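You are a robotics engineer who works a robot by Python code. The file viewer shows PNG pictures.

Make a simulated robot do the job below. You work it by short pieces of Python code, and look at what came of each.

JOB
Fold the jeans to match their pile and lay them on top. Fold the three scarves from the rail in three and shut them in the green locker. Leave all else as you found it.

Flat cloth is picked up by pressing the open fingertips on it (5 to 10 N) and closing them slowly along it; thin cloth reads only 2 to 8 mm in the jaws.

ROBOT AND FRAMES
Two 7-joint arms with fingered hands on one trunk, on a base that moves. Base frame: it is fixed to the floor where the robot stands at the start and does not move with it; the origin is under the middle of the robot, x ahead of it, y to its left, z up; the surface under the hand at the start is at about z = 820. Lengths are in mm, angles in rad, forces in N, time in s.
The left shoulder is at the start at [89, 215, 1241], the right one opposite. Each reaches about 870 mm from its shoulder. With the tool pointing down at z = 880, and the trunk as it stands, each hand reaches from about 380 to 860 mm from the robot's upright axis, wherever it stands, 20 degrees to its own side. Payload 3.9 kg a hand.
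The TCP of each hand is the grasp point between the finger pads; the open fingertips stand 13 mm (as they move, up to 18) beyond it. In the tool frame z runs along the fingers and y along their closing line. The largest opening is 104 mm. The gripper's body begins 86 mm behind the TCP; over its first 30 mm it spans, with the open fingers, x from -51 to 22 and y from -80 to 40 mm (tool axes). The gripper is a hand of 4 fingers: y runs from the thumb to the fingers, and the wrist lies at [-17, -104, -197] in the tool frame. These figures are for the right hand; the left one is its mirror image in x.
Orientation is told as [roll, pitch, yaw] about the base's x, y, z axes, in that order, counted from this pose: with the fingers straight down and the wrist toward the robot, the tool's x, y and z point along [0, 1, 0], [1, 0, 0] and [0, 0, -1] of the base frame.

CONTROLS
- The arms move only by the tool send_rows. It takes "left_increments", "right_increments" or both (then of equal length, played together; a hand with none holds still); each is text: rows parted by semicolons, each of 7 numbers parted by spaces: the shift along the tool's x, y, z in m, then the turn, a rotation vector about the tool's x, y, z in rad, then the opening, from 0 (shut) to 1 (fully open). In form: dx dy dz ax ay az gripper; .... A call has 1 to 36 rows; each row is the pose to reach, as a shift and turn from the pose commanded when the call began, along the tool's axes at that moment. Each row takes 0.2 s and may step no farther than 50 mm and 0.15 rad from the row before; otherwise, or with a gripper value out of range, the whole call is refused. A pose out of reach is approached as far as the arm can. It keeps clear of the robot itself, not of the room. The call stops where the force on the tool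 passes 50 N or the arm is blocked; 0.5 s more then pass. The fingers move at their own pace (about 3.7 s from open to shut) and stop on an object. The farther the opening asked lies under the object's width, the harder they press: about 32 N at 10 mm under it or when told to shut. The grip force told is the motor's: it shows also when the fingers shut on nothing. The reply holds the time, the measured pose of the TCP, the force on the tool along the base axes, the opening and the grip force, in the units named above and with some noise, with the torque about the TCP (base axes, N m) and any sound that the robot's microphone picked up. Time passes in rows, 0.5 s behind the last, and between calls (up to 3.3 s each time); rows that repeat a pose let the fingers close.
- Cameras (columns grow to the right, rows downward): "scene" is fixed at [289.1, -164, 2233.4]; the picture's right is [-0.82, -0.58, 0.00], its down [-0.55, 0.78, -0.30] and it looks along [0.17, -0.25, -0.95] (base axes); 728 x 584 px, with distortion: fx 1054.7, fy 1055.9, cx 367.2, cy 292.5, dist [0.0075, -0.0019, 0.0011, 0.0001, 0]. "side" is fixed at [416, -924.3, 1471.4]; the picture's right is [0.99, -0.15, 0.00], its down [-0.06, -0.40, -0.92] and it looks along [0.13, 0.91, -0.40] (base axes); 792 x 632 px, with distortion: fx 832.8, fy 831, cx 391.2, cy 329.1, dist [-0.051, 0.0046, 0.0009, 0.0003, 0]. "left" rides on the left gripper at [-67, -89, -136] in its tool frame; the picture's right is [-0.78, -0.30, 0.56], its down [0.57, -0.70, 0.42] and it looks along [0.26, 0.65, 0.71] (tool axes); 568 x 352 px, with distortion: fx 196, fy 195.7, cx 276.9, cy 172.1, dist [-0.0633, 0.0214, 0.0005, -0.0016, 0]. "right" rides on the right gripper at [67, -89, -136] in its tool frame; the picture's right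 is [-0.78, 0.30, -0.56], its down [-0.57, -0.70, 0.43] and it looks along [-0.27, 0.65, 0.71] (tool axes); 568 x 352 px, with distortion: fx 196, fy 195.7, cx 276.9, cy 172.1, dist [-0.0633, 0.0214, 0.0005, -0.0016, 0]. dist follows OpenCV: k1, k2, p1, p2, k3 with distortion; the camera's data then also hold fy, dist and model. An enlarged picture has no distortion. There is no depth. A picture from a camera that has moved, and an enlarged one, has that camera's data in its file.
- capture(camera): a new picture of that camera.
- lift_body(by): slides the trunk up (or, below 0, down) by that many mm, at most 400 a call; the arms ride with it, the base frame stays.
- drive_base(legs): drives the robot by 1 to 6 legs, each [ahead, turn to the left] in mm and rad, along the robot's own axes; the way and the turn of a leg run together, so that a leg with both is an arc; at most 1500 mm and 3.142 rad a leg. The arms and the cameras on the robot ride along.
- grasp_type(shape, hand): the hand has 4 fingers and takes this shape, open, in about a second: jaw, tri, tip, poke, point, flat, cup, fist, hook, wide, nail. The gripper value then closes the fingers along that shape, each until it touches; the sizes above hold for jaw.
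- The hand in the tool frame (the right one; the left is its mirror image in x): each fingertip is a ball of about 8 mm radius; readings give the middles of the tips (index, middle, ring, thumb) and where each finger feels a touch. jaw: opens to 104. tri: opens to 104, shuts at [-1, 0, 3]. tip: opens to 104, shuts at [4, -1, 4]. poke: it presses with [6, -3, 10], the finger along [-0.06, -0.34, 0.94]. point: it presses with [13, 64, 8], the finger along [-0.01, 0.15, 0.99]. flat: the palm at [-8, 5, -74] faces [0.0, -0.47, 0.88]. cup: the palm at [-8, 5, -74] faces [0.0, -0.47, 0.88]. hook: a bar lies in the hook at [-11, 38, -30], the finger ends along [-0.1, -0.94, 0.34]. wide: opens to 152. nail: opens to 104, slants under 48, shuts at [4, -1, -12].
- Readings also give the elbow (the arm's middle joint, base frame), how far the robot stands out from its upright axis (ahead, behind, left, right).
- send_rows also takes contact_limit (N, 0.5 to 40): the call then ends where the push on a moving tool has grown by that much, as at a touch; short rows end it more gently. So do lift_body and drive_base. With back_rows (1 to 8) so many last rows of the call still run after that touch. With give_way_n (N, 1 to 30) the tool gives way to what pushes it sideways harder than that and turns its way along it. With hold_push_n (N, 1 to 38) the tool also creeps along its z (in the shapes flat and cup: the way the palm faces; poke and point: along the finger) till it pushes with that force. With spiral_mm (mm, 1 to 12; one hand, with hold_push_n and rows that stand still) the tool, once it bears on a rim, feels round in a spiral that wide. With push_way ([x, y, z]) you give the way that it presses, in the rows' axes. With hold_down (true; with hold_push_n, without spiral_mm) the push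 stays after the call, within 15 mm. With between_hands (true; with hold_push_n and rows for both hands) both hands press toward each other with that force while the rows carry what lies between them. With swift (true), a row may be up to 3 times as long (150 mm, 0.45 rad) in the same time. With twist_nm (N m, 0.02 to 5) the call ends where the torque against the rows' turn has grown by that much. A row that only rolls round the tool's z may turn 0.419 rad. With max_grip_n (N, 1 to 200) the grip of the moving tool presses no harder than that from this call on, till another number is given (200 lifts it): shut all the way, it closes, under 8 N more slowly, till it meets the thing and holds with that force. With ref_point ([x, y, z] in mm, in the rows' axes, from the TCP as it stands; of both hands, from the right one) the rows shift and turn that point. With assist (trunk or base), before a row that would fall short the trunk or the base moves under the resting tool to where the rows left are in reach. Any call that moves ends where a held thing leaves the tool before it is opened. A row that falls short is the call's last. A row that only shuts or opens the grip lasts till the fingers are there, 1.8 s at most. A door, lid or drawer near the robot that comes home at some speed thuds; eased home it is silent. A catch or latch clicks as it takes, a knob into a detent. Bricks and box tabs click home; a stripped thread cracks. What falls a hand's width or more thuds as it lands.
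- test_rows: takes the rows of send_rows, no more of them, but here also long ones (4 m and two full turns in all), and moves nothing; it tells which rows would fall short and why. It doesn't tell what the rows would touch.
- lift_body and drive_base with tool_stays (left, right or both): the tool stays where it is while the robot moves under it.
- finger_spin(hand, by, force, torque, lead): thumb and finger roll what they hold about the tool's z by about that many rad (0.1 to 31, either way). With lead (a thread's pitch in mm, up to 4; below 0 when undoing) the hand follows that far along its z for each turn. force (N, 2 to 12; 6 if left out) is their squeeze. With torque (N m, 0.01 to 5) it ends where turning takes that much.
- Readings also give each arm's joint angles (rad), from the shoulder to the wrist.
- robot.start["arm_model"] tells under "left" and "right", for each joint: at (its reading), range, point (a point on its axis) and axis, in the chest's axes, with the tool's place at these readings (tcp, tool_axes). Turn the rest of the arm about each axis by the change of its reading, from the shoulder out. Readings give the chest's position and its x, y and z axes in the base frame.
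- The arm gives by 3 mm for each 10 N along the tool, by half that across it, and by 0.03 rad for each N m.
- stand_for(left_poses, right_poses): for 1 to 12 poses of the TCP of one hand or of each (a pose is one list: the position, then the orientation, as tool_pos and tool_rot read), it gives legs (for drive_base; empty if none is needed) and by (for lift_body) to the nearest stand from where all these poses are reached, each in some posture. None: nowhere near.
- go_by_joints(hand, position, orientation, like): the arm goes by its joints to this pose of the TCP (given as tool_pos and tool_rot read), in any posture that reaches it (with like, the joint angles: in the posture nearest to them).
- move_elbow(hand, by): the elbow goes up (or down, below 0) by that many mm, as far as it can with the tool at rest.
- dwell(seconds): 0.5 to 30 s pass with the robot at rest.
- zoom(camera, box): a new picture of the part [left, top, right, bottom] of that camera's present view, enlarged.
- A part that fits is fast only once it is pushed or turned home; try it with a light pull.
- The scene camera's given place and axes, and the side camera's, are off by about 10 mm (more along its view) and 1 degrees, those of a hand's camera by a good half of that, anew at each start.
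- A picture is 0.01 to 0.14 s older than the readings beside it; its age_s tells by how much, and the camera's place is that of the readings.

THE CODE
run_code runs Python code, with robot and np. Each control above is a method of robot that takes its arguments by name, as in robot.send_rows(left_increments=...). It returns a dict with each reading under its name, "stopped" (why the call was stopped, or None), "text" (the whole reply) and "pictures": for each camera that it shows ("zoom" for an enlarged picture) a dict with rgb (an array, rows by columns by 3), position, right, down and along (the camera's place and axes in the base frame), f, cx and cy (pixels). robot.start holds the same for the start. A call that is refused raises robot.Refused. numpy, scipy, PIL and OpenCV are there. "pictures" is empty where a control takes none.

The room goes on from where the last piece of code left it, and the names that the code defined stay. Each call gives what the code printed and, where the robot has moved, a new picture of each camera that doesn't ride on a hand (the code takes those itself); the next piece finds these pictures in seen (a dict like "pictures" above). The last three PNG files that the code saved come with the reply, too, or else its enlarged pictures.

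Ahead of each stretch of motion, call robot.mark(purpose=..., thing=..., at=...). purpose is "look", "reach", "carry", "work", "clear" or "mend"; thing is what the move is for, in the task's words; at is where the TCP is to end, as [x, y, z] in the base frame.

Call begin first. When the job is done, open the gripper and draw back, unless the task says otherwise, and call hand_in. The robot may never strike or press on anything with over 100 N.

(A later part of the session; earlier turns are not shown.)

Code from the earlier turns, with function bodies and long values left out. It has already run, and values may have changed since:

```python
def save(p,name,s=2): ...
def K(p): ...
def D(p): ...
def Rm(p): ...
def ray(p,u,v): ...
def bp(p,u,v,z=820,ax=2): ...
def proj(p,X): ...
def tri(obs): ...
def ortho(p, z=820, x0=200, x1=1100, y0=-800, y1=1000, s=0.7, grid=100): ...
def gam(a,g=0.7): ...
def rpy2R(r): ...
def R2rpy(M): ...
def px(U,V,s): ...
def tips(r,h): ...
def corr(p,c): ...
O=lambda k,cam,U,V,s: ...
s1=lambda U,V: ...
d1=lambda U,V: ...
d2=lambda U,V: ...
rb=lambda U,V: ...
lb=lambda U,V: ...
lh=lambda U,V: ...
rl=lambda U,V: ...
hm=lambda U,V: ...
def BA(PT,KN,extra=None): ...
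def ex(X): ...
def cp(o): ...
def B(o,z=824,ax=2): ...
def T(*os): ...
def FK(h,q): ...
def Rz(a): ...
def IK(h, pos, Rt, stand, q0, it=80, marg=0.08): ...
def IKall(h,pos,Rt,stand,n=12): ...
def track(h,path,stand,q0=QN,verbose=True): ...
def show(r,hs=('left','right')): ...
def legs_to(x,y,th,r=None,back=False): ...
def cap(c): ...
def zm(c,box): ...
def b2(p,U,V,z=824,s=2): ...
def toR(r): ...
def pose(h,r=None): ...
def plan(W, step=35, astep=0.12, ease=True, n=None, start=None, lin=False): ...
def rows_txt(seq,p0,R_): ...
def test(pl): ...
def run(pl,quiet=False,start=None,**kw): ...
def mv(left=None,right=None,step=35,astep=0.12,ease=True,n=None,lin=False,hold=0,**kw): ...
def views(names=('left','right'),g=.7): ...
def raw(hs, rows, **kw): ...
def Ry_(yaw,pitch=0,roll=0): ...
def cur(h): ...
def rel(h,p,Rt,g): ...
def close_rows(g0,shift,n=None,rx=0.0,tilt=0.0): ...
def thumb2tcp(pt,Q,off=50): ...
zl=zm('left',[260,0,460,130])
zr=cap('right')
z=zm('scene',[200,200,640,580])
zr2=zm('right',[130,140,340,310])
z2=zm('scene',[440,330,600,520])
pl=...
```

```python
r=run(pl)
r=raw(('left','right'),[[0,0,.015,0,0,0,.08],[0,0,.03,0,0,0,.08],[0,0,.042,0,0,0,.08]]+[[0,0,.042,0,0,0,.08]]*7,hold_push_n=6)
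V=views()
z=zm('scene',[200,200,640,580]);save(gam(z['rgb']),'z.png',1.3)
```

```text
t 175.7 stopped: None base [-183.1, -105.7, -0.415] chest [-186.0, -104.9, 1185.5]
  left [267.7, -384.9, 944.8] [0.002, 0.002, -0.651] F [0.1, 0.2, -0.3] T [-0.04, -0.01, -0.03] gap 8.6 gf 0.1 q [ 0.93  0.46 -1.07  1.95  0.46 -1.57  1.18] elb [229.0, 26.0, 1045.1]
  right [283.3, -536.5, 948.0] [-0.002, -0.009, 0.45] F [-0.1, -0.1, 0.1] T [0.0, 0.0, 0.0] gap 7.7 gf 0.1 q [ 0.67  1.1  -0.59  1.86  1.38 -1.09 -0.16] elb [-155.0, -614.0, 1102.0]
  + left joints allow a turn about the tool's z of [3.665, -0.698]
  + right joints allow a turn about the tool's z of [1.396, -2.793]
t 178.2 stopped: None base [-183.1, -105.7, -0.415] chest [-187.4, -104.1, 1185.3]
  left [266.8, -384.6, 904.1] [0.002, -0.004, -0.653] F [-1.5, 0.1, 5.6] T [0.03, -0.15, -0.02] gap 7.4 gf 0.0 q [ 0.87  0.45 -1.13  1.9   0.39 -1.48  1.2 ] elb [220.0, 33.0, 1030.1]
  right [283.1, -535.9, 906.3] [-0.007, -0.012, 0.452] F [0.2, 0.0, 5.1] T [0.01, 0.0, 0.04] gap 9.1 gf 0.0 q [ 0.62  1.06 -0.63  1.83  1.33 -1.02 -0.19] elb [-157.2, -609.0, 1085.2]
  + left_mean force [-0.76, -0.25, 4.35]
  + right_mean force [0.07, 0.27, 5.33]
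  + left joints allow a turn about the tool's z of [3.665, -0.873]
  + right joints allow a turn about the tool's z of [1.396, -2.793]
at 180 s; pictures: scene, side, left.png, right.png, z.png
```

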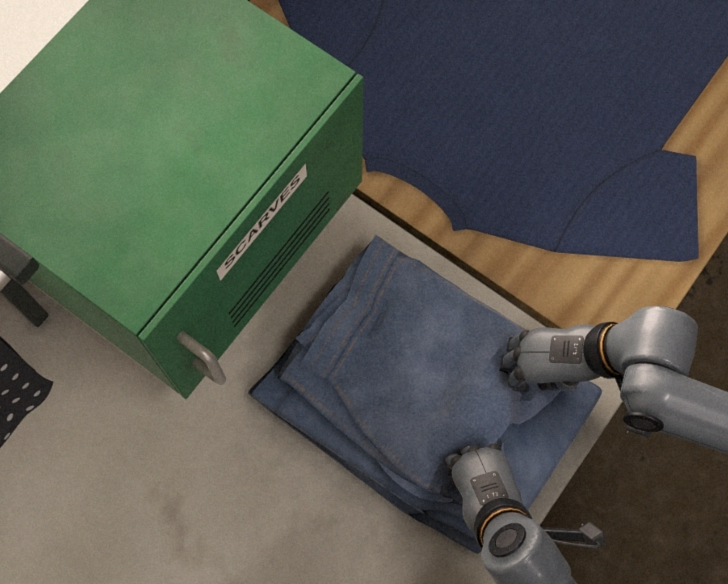

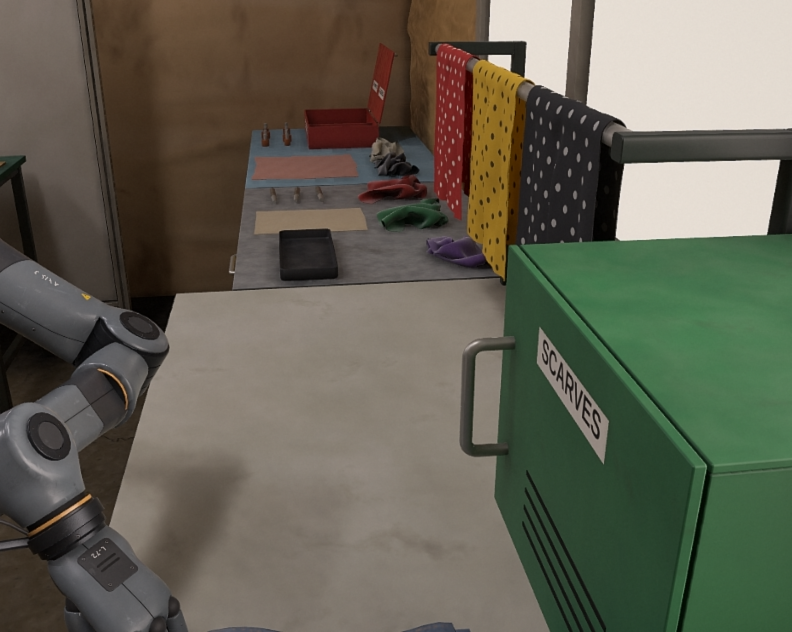

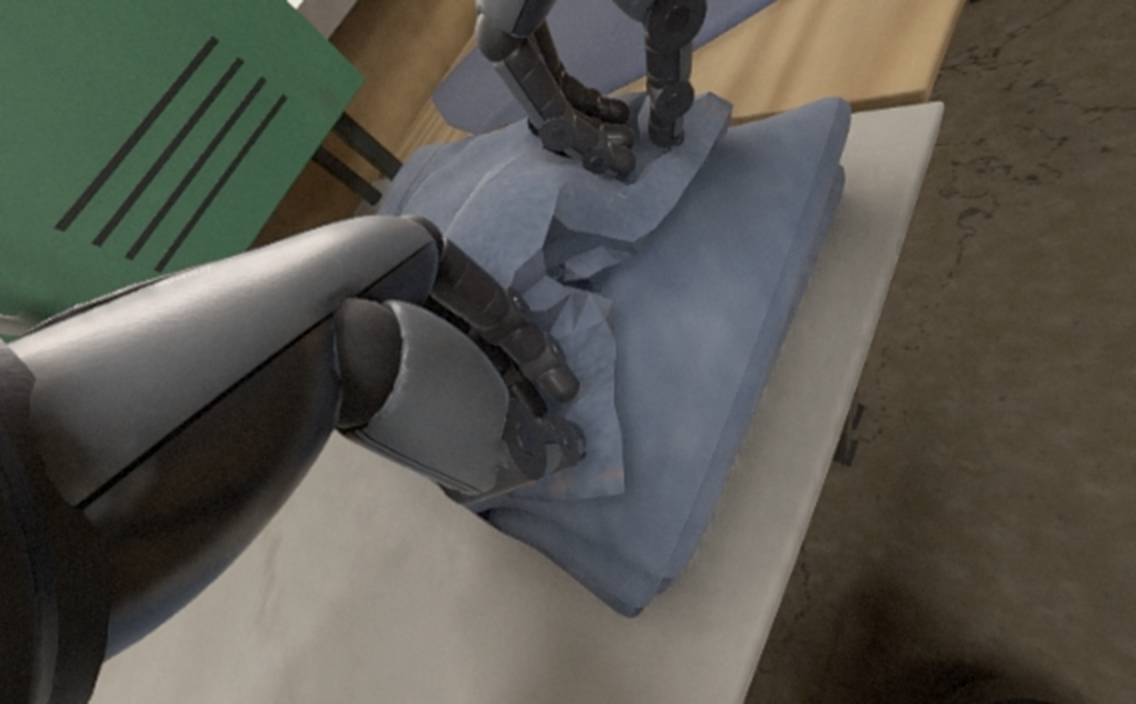

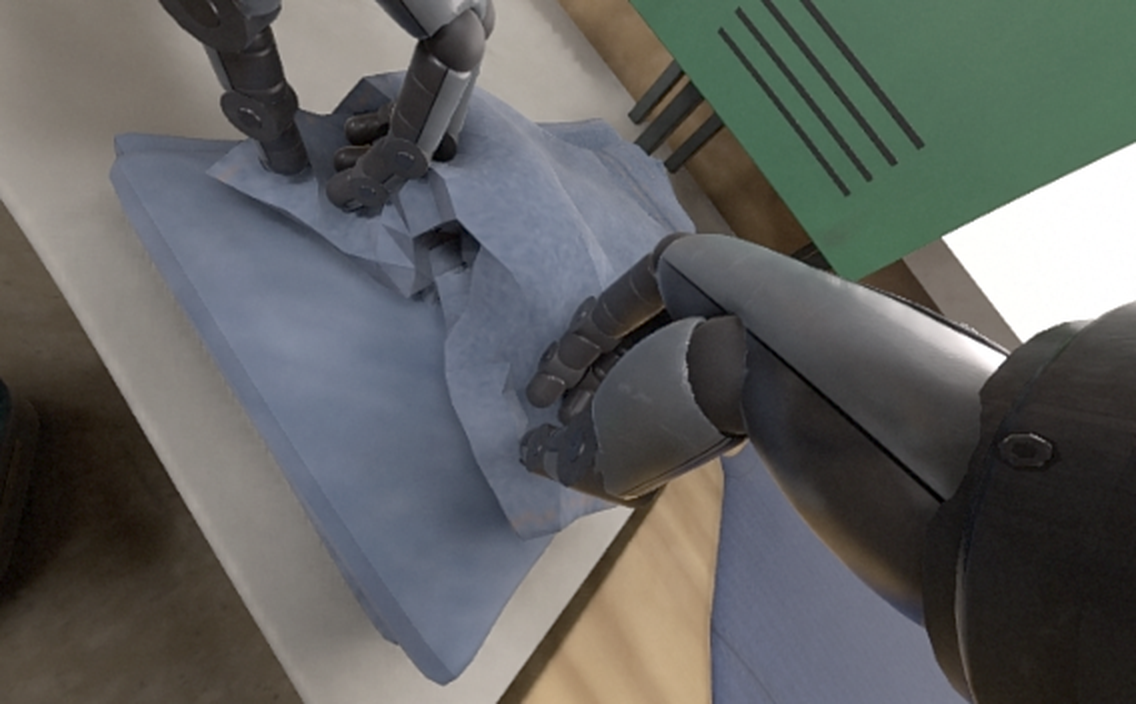

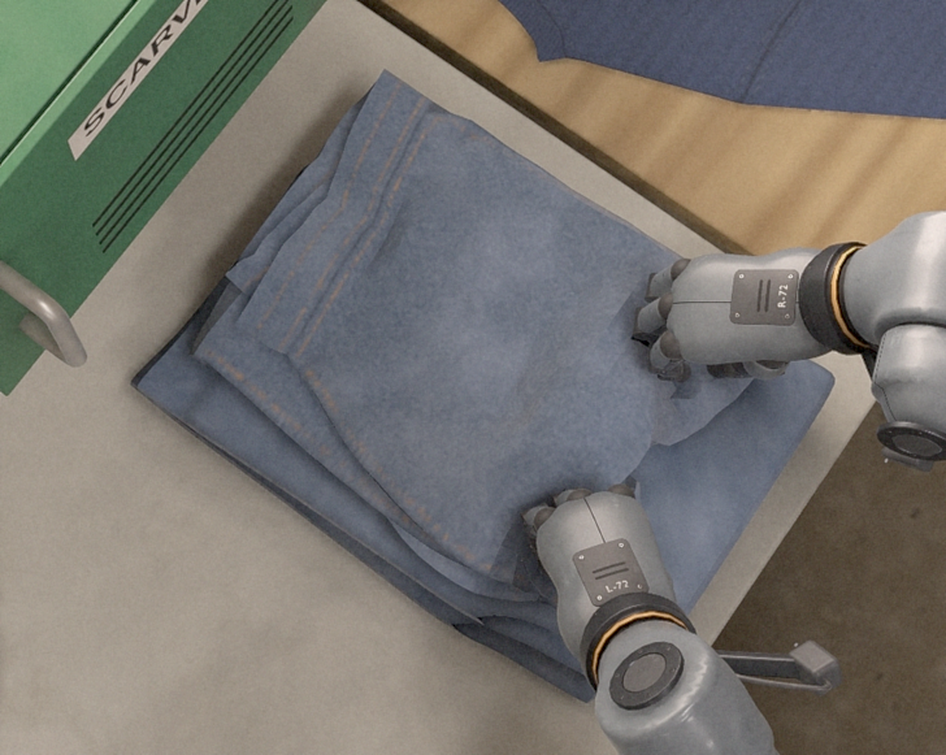

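```python
robot.mark(purpose='mend',thing='jeans',at=[240,-563,903])
pL,QL=pose('left');pR,QR=pose('right')
pl=plan({'left':[(pL+[-30,40,0],QL,.08)],'right':[(pR+[-42,-27,0],QR,.08)]},step=5)
r=run(pl,hold_push_n=5)
V=views()
z=zm('scene',[200,200,640,580]);save(gam(z['rgb']),'z.png',1.3)
```

```text
t 181.4 stopped: stopped in row 6 (left hand): the held thing left the tool; the commanded pose is now the measured one base [-183.2, -105.7, -0.415] chest [-186.3, -104.6, 1185.5]
  left [255.4, -369.9, 901.1] [0.0, -0.002, -0.651] F [-1.1, 0.6, 1.4] T [0.0, -0.06, 0.02] gap 9.1 gf 0.1 q [ 0.84  0.48 -1.13  1.98  0.36 -1.51  1.21] elb [217.2, 47.0, 1024.1]
  right [267.1, -547.1, 904.5] [-0.004, -0.009, 0.45] F [-0.2, 0.0, 1.3] T [0.01, -0.05, -0.02] gap 9.4 gf 0.2 q [ 0.57  1.11 -0.6   1.86  1.36 -1.01 -0.22] elb [-174.1, -612.0, 1089.0]
  + left joints allow a turn about the tool's z of [4.014, -1.745]
  + right joints allow a turn about the tool's z of [2.967, -2.793]
  + stopped in row 6 (left hand) the held thing left the tool; the commanded pose is now the measured one
at 183 s; pictures: scene, side, left.png, right.png, z.png
```

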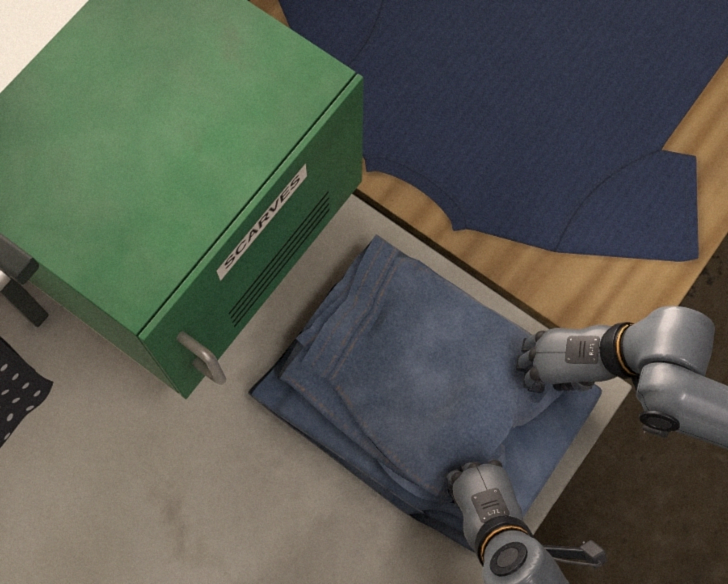

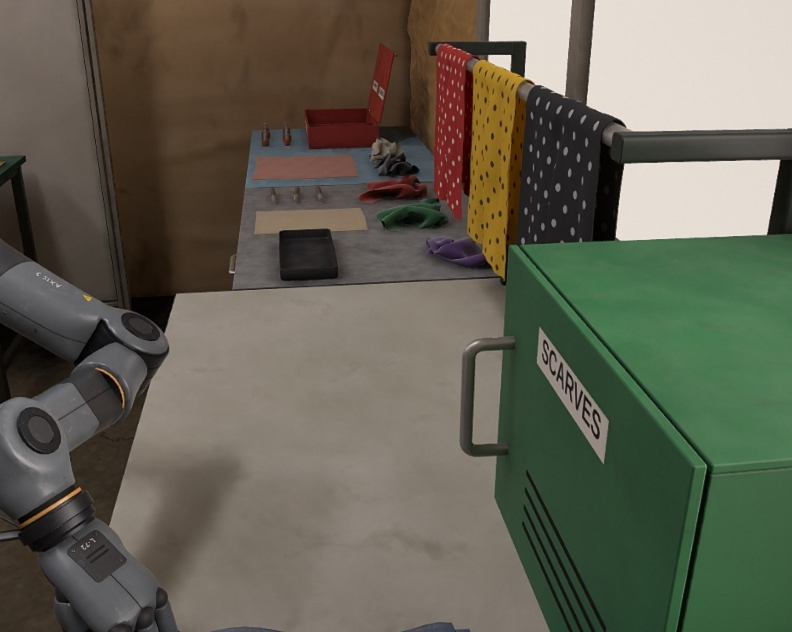

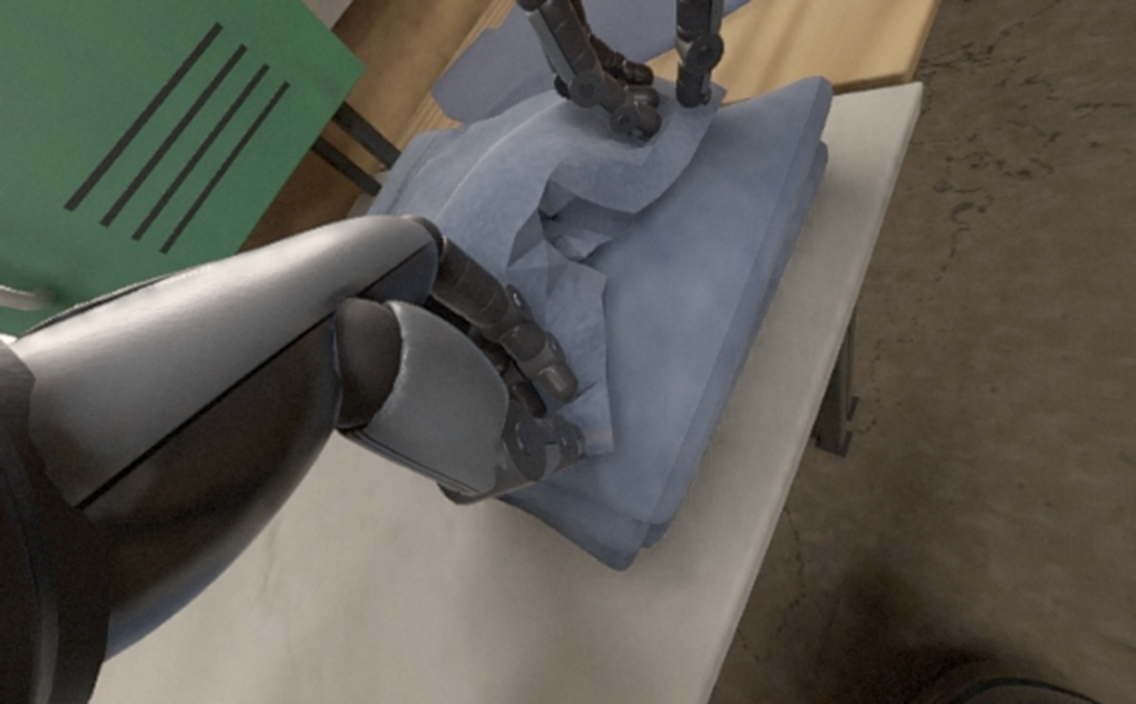

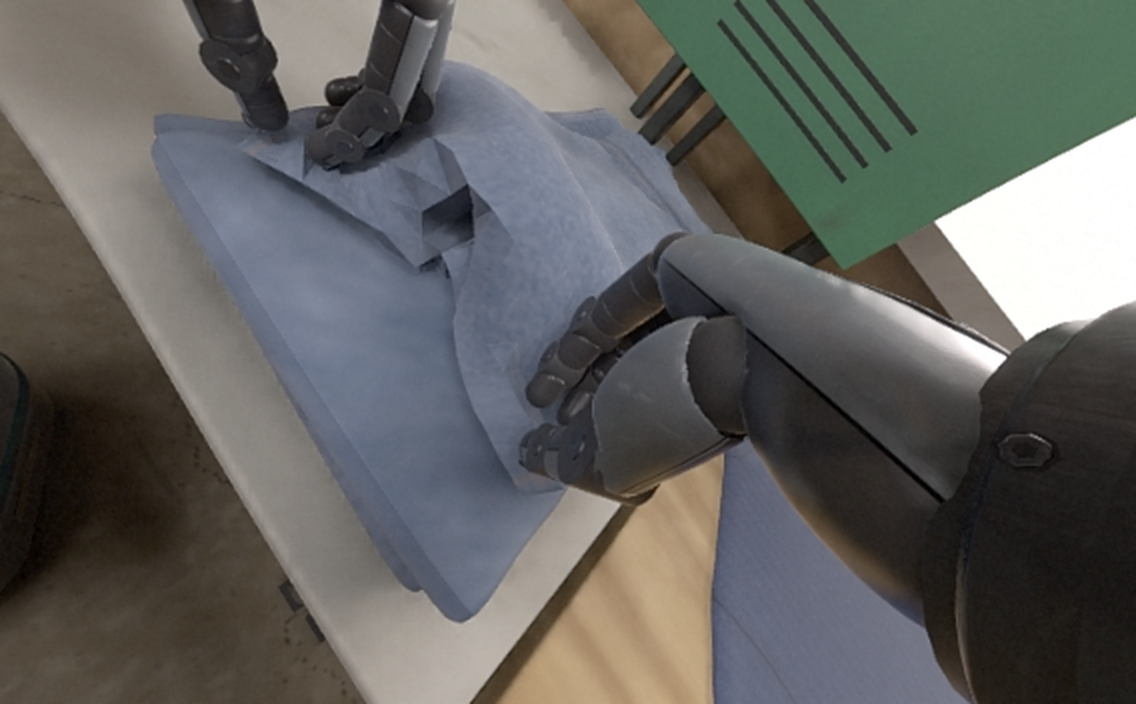

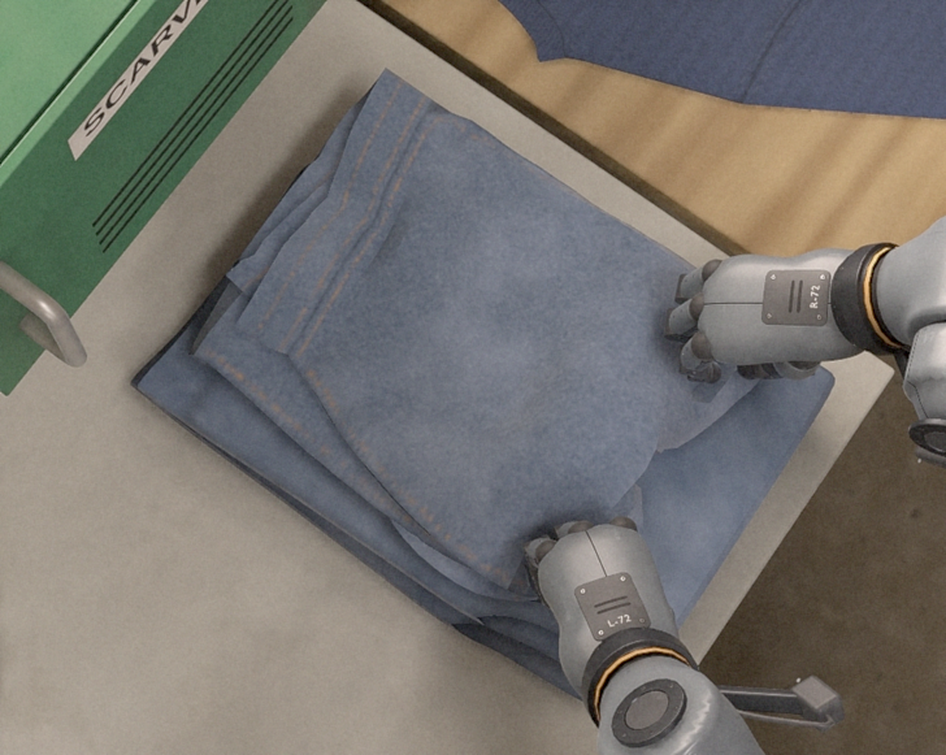

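```python
robot.mark(purpose='mend',thing='jeans',at=[278,-548,900])
r=mv(left=[([256,-372,925],Ry_(-.55),.55),([260,-376,935],Ry_(-.4),.55),([262,-378,925],Ry_(-.3,-.1),.55)],right=[([268,-547,928],Ry_(.4),.55),([274,-548,938],Ry_(.3),.55),([278,-548,928],Ry_(.2,-.1),.55)],step=7)
V=views()
print(tips(r,'left').round(),tips(r,'right').round())
```

```text
t 185.1 stopped: None base [-183.1, -105.7, -0.415] chest [-186.0, -105.0, 1185.5]
  left [262.7, -378.1, 924.3] [0.002, -0.103, -0.302] F [-0.4, 0.0, 0.0] T [-0.01, -0.07, 0.0] gap 57.4 gf 0.0 q [ 0.88  0.35 -1.16  1.9   0.2  -1.76  1.5 ] elb [208.9, 7.0, 1021.1]
  right [278.5, -547.3, 927.6] [0.002, -0.1, 0.202] F [0.1, -0.5, 0.5] T [0.06, 0.05, 0.06] gap 59.3 gf 0.0 q [ 0.5   1.13 -0.56  1.96  1.12 -0.92  0.15] elb [-189.9, -611.9, 1086.0]
  + left joints allow a turn about the tool's z of [4.538, -0.349]
  + right joints allow a turn about the tool's z of [0.698, -3.142]
[[ 294. -398.  924.]
 [ 301. -378.  924.]
 [ 307. -358.  928.]
 [ 228. -367.  917.]] [[ 311. -530.  927.]
 [ 317. -550.  928.]
 [ 320. -573.  931.]
 [ 243. -555.  921.]]
at 185 s; pictures: scene, side, left.png, right.png
```

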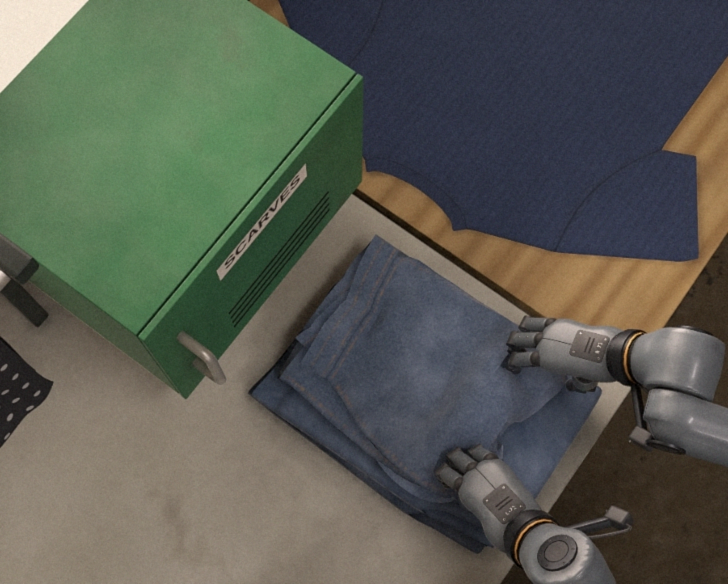

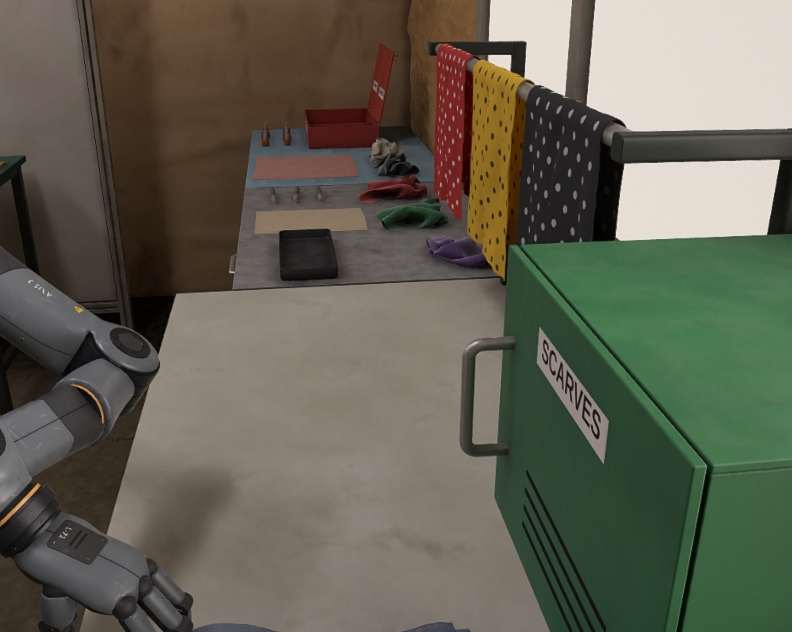

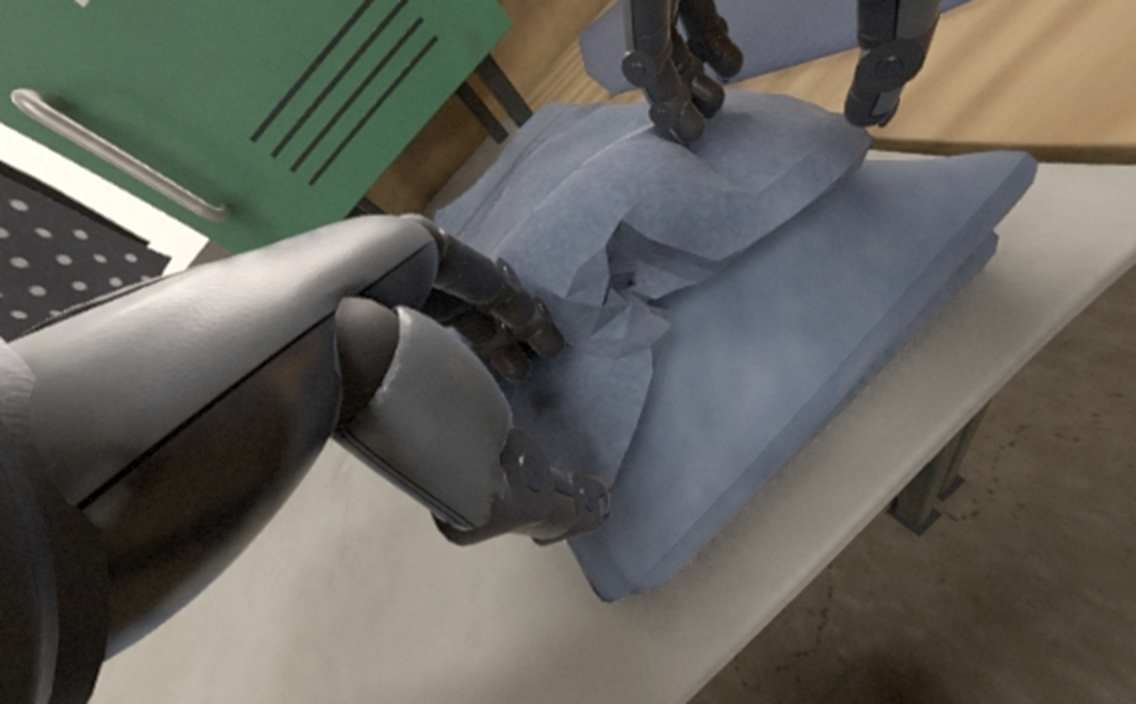

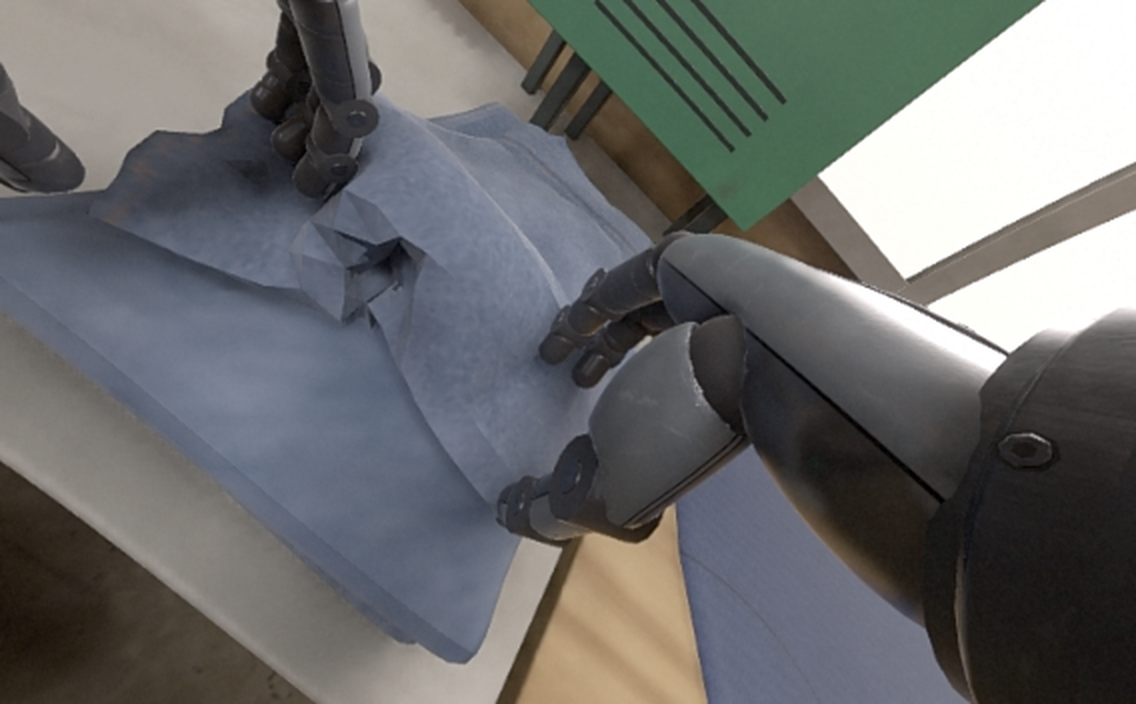

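```python
aL=rel('left',[262,-386,903],Ry_(-.33,-.18),.55);aR=rel('right',[277,-541,903],Ry_(.2,-.18),.55)
f=lambda a:[[*(np.array(a[:6])*.5),.55]]+[a]*6
r=raw(('left','right'),{'left':f(aL),'right':f(aR)},hold_push_n=7)
print(r.get('left_touch'),r.get('right_touch'))
r=raw(('left','right'),close_rows(.55,0),hold_push_n=7)
V=views()
```

```text
t 186.6 stopped: None base [-183.1, -105.7, -0.415] chest [-187.1, -103.8, 1185.5]
  left [262.3, -386.1, 898.9] [0.0, -0.189, -0.328] F [-0.2, 0.8, 6.6] T [-0.01, -0.27, 0.03] gap 57.1 gf 0.0 q [ 0.86  0.35 -1.25  1.85  0.08 -1.68  1.55] elb [204.9, 11.0, 1014.1]
  right [277.0, -540.7, 901.7] [-0.003, -0.187, 0.196] F [0.5, -0.7, 4.8] T [0.09, -0.17, 0.01] gap 58.8 gf 0.0 q [ 0.39  1.1  -0.56  1.98  1.01 -0.78  0.17] elb [-206.8, -605.2, 1067.0]
  + left_mean force [-0.01, 1.19, 5.29]
  + right_mean force [0.14, -0.65, 4.09]
  + left joints allow a turn about the tool's z of [4.363, -0.524]
  + right joints allow a turn about the tool's z of [0.698, -3.142]
None None
t 192.4 stopped: None base [-183.1, -105.7, -0.415] chest [-186.6, -103.8, 1185.4]
  left [263.9, -387.0, 901.0] [-0.004, -0.192, -0.328] F [4.7, -2.1, 9.1] T [-0.08, -0.29, -0.07] gap 11.3 gf 31.9 q [ 0.86  0.35 -1.25  1.85  0.08 -1.67  1.54] elb [205.1, 9.8, 1015.3]
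  right [279.4, -539.8, 898.7] [-0.003, -0.19, 0.197] F [1.8, 0.6, 7.7] T [0.0, -0.17, 0.02] gap 11.3 gf 32.3 q [ 0.39  1.09 -0.56  1.97  1.   -0.78  0.16] elb [-206.0, -603.9, 1064.9]
  + left_mean force [2.67, -1.15, 7.83]
  + right_mean force [0.45, 0.04, 6.61]
  + left joints allow a turn about the tool's z of [4.538, -0.524]
  + right joints allow a turn about the tool's z of [0.698, -3.142]
at 193 s; pictures: scene, side, left.png, right.png
```

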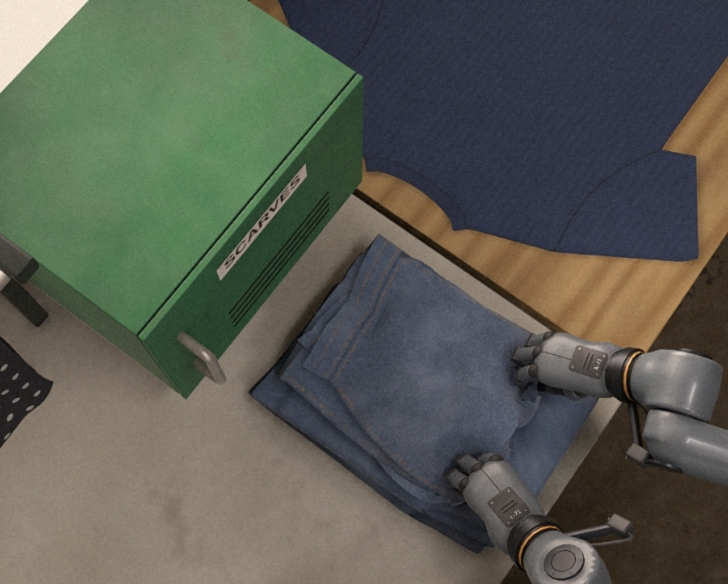

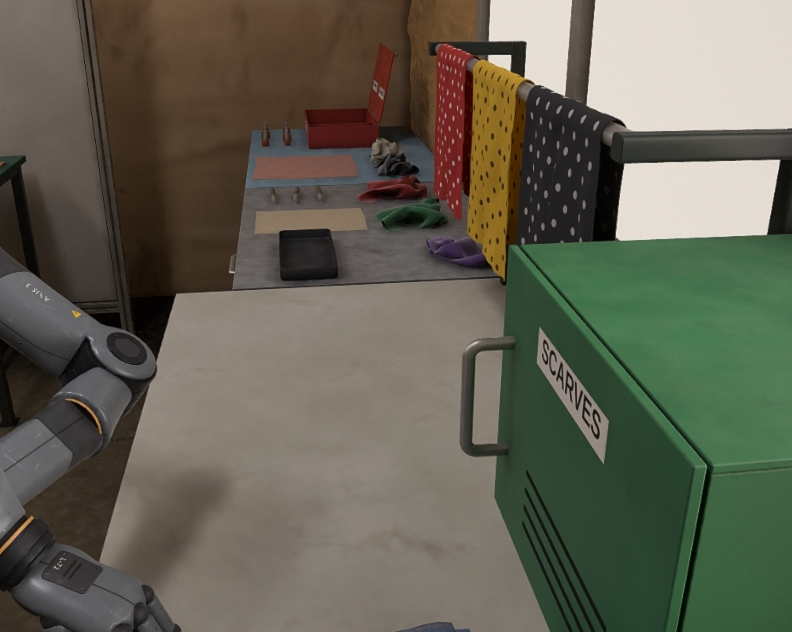

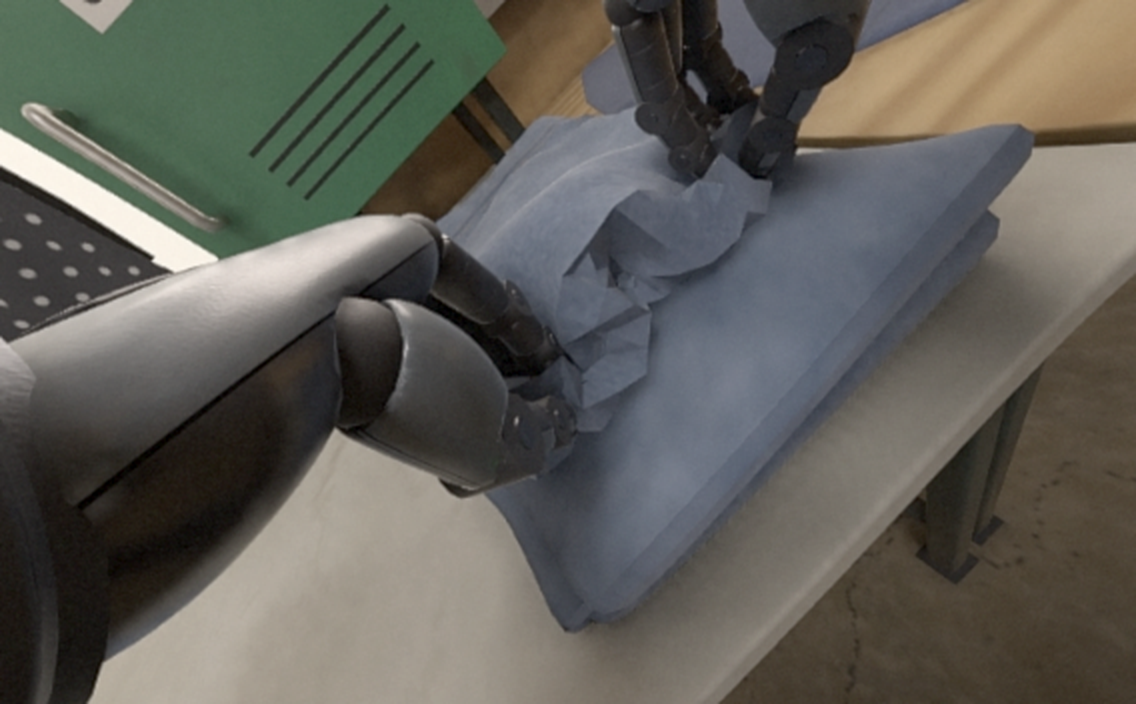

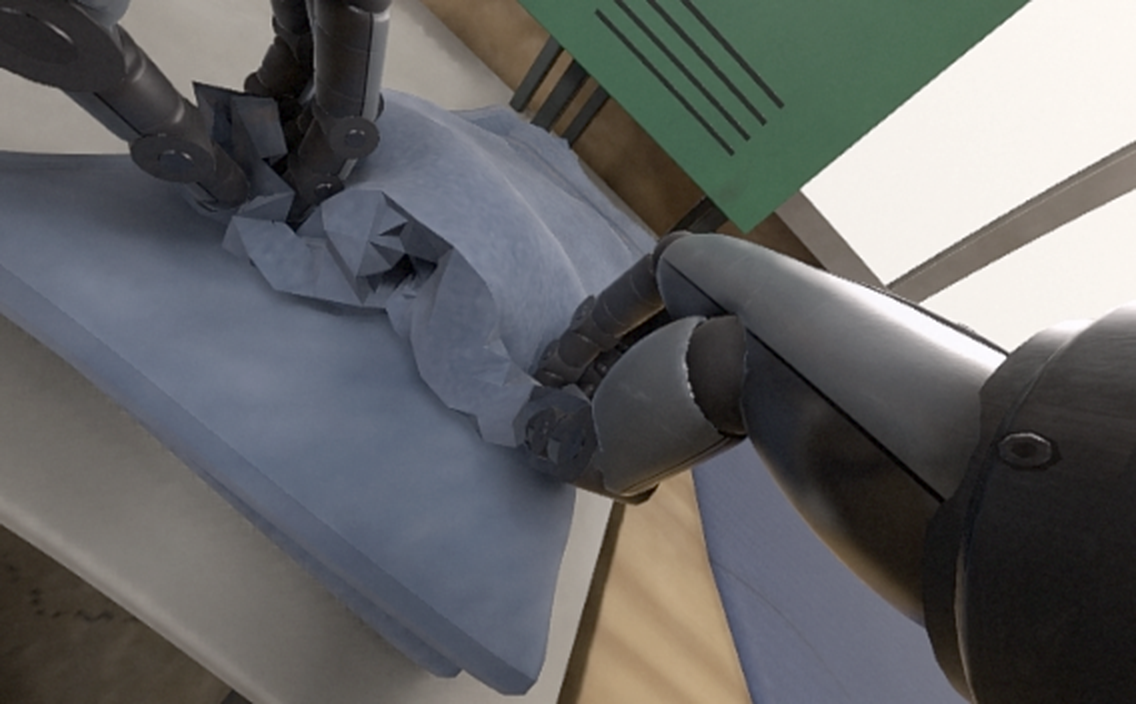

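```python
robot.mark(purpose='mend',thing='jeans',at=[246,-565,925])
r=mv(left=[([261,-383,918],Ry_(-.33,-.2),0),([243,-352,928],Ry_(-.28,-.25),0)],right=[([275,-543,918],Ry_(.2,-.2),0),([247,-564,928],Ry_(.1,-.25),0)],step=7)
V=views()
z=zm('scene',[200,200,640,580]);save(gam(z['rgb']),'z.png',1.3)
```

```text
t 196.1 stopped: None base [-183.1, -105.7, -0.415] chest [-185.4, -105.1, 1185.4]
  left [241.9, -355.3, 924.2] [-0.003, -0.236, -0.291] F [0.8, -13.0, -0.1] T [-0.15, -0.07, -0.18] gap 8.9 gf 32.1 q [ 0.82  0.39 -1.25  2.02  0.   -1.81  1.57] elb [202.9, 26.8, 1008.2]
  right [247.1, -559.3, 922.9] [0.009, -0.243, 0.106] F [1.6, 12.8, -0.4] T [0.16, -0.02, 0.19] gap 7.9 gf 31.9 q [ 0.22  1.2  -0.42  2.1   0.96 -0.72  0.28] elb [-251.1, -606.0, 1081.1]
  + left joints allow a turn about the tool's z of [4.887, -0.349]
  + right joints allow a turn about the tool's z of [1.745, -3.316]
at 197 s; pictures: scene, side, left.png, right.png, z.png
```

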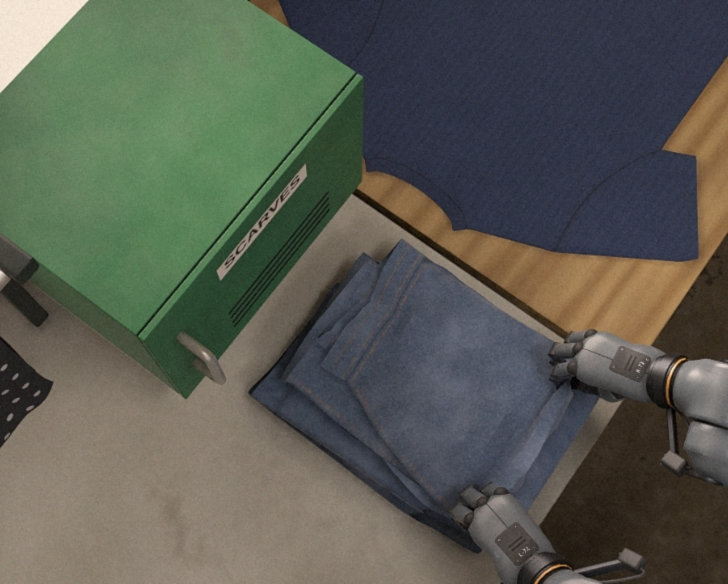

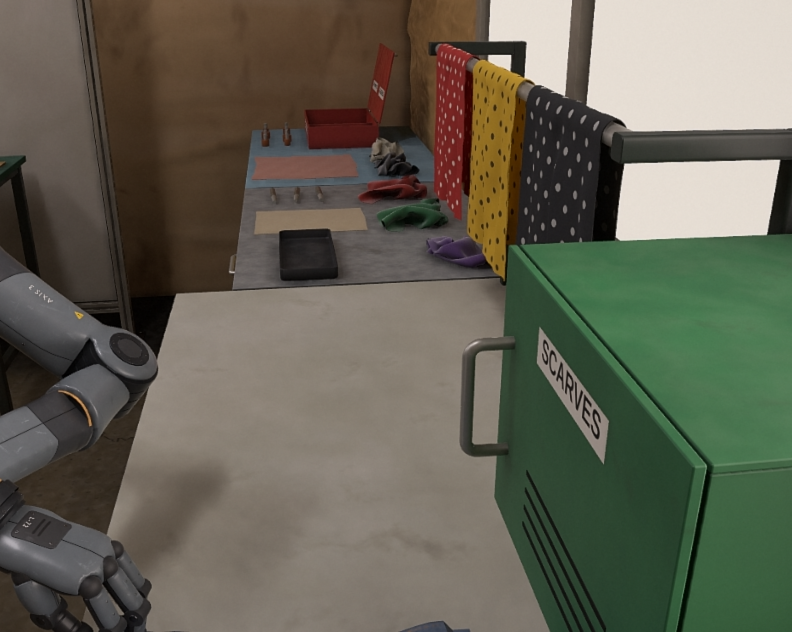

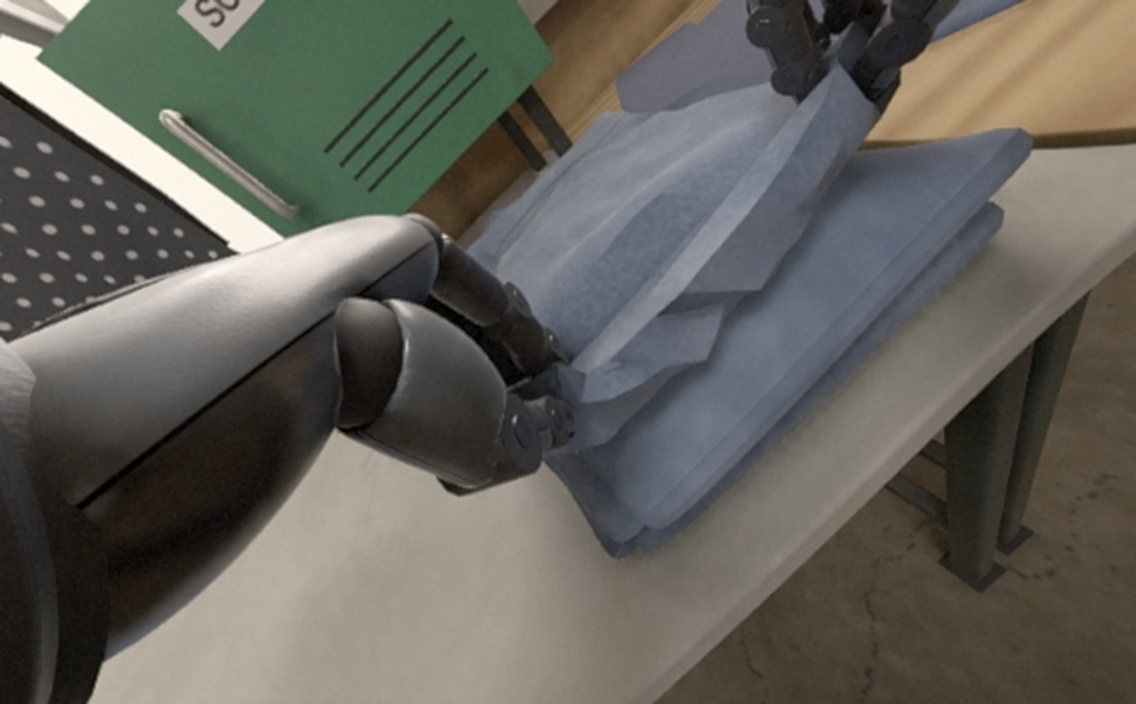

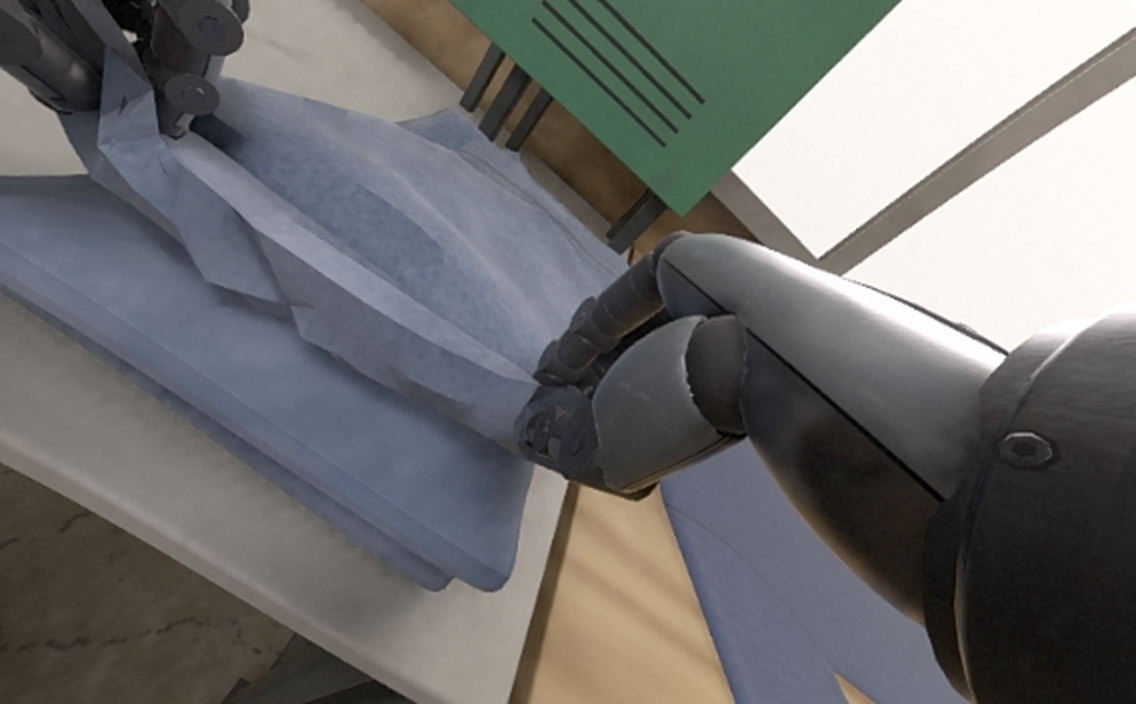

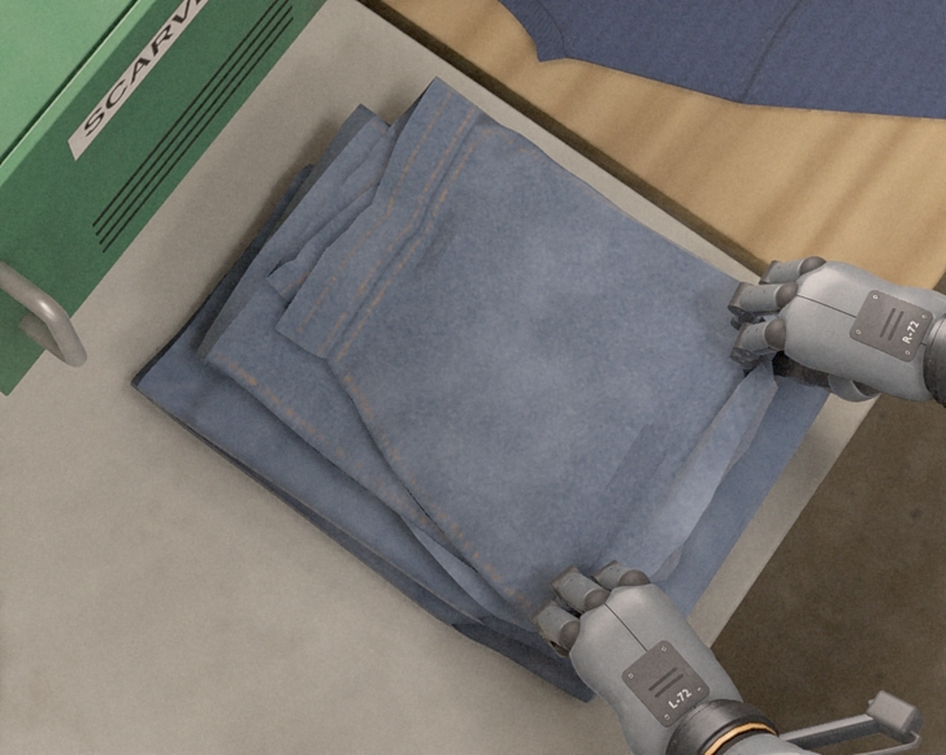

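```python
r=mv(left=[([243,-357,904],Ry_(-.29,-.3),0)],right=[([246,-557,904],Ry_(.1,-.3),0)],step=8)
robot.mark(purpose='clear',thing='jeans',at=[235,-557,985])
pL,QL=pose('left');pR,QR=pose('right')
pl=plan({'left':[(pL+[-8,0,5],QL,.4),(pL+[-10,0,12],QL,.4)],'right':[(pR+[-8,0,5],QR,.4),(pR+[-10,0,12],QR,.4)]},n=6,ease=False)
pl2=plan({'left':[(pL+[-8,10,50],Ry_(-.35,-.2),.6),(pL+[20,110,110],Ry_(-.6,-.1),.6)],'right':[(pR+[-8,0,50],Ry_(.1,-.3),.6),(pR+[10,20,120],Ry_(.1,-.4),.6)]},step=30,start={h:pl[h][-1][:2] for h in pl})
for h in pl: pl[h]+=pl2[h]
test(pl);r=run(pl)
V=views()
z=zm('scene',[200,200,640,580]);save(gam(z['rgb']),'z.png',1.3)
```

```text
t 200.4 stopped: None base [-183.1, -105.7, -0.415] chest [-186.8, -104.2, 1185.5]
  left [241.4, -356.0, 906.4] [-0.009, -0.304, -0.287] F [-1.3, -9.4, 4.4] T [-0.14, -0.08, -0.16] gap 8.9 gf 31.8 q [ 0.81  0.41 -1.34  1.99 -0.08 -1.77  1.64] elb [203.1, 32.0, 1007.0]
  right [244.8, -558.7, 907.1] [-0.003, -0.3, 0.103] F [1.1, 9.5, 3.0] T [0.11, -0.04, 0.15] gap 5.5 gf 32.4 q [ 0.15  1.17 -0.42  2.09  0.87 -0.63  0.28] elb [-262.2, -597.9, 1067.2]
  + left joints allow a turn about the tool's z of [5.061, -0.349]
  + right joints allow a turn about the tool's z of [1.396, -3.491]
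TEST 13 every row is in reach
left fingertips at the last pose, as now bent (base frame): [[270.0, -259.0, 1012.0], [283.0, -245.0, 1012.0], [287.0, -225.0, 1017.0], [259.0, -242.0, 1014.0]]
right fingertips at the last pose, as now bent (base frame): [[269.0, -533.0, 1025.0], [273.0, -552.0, 1026.0], [261.0, -572.0, 1027.0], [250.0, -542.0, 1021.0]]
t 203.6 stopped: None base [-183.1, -105.7, -0.415] chest [-185.9, -104.7, 1185.6]
  left [262.2, -244.1, 1014.7] [0.012, -0.089, -0.59] F [-0.3, 0.0, 0.2] T [0.0, -0.03, 0.01] gap 60.7 gf 0.1 q [ 0.68  0.76 -0.8   2.47  0.45 -1.76  1.13] elb [213.2, 140.0, 1033.9]
  right [255.9, -543.0, 1024.2] [-0.004, -0.393, 0.091] F [0.0, 0.1, 0.3] T [-0.01, 0.05, -0.01] gap 61.2 gf 0.1 q [ 0.21  1.26 -0.25  2.23  0.96 -0.73  0.41] elb [-257.8, -611.9, 1101.0]
  + left joints allow a turn about the tool's z of [4.363, -0.349]
  + right joints allow a turn about the tool's z of [1.571, -3.491]
at 204 s; pictures: scene, side, left.png, right.png, z.png
```

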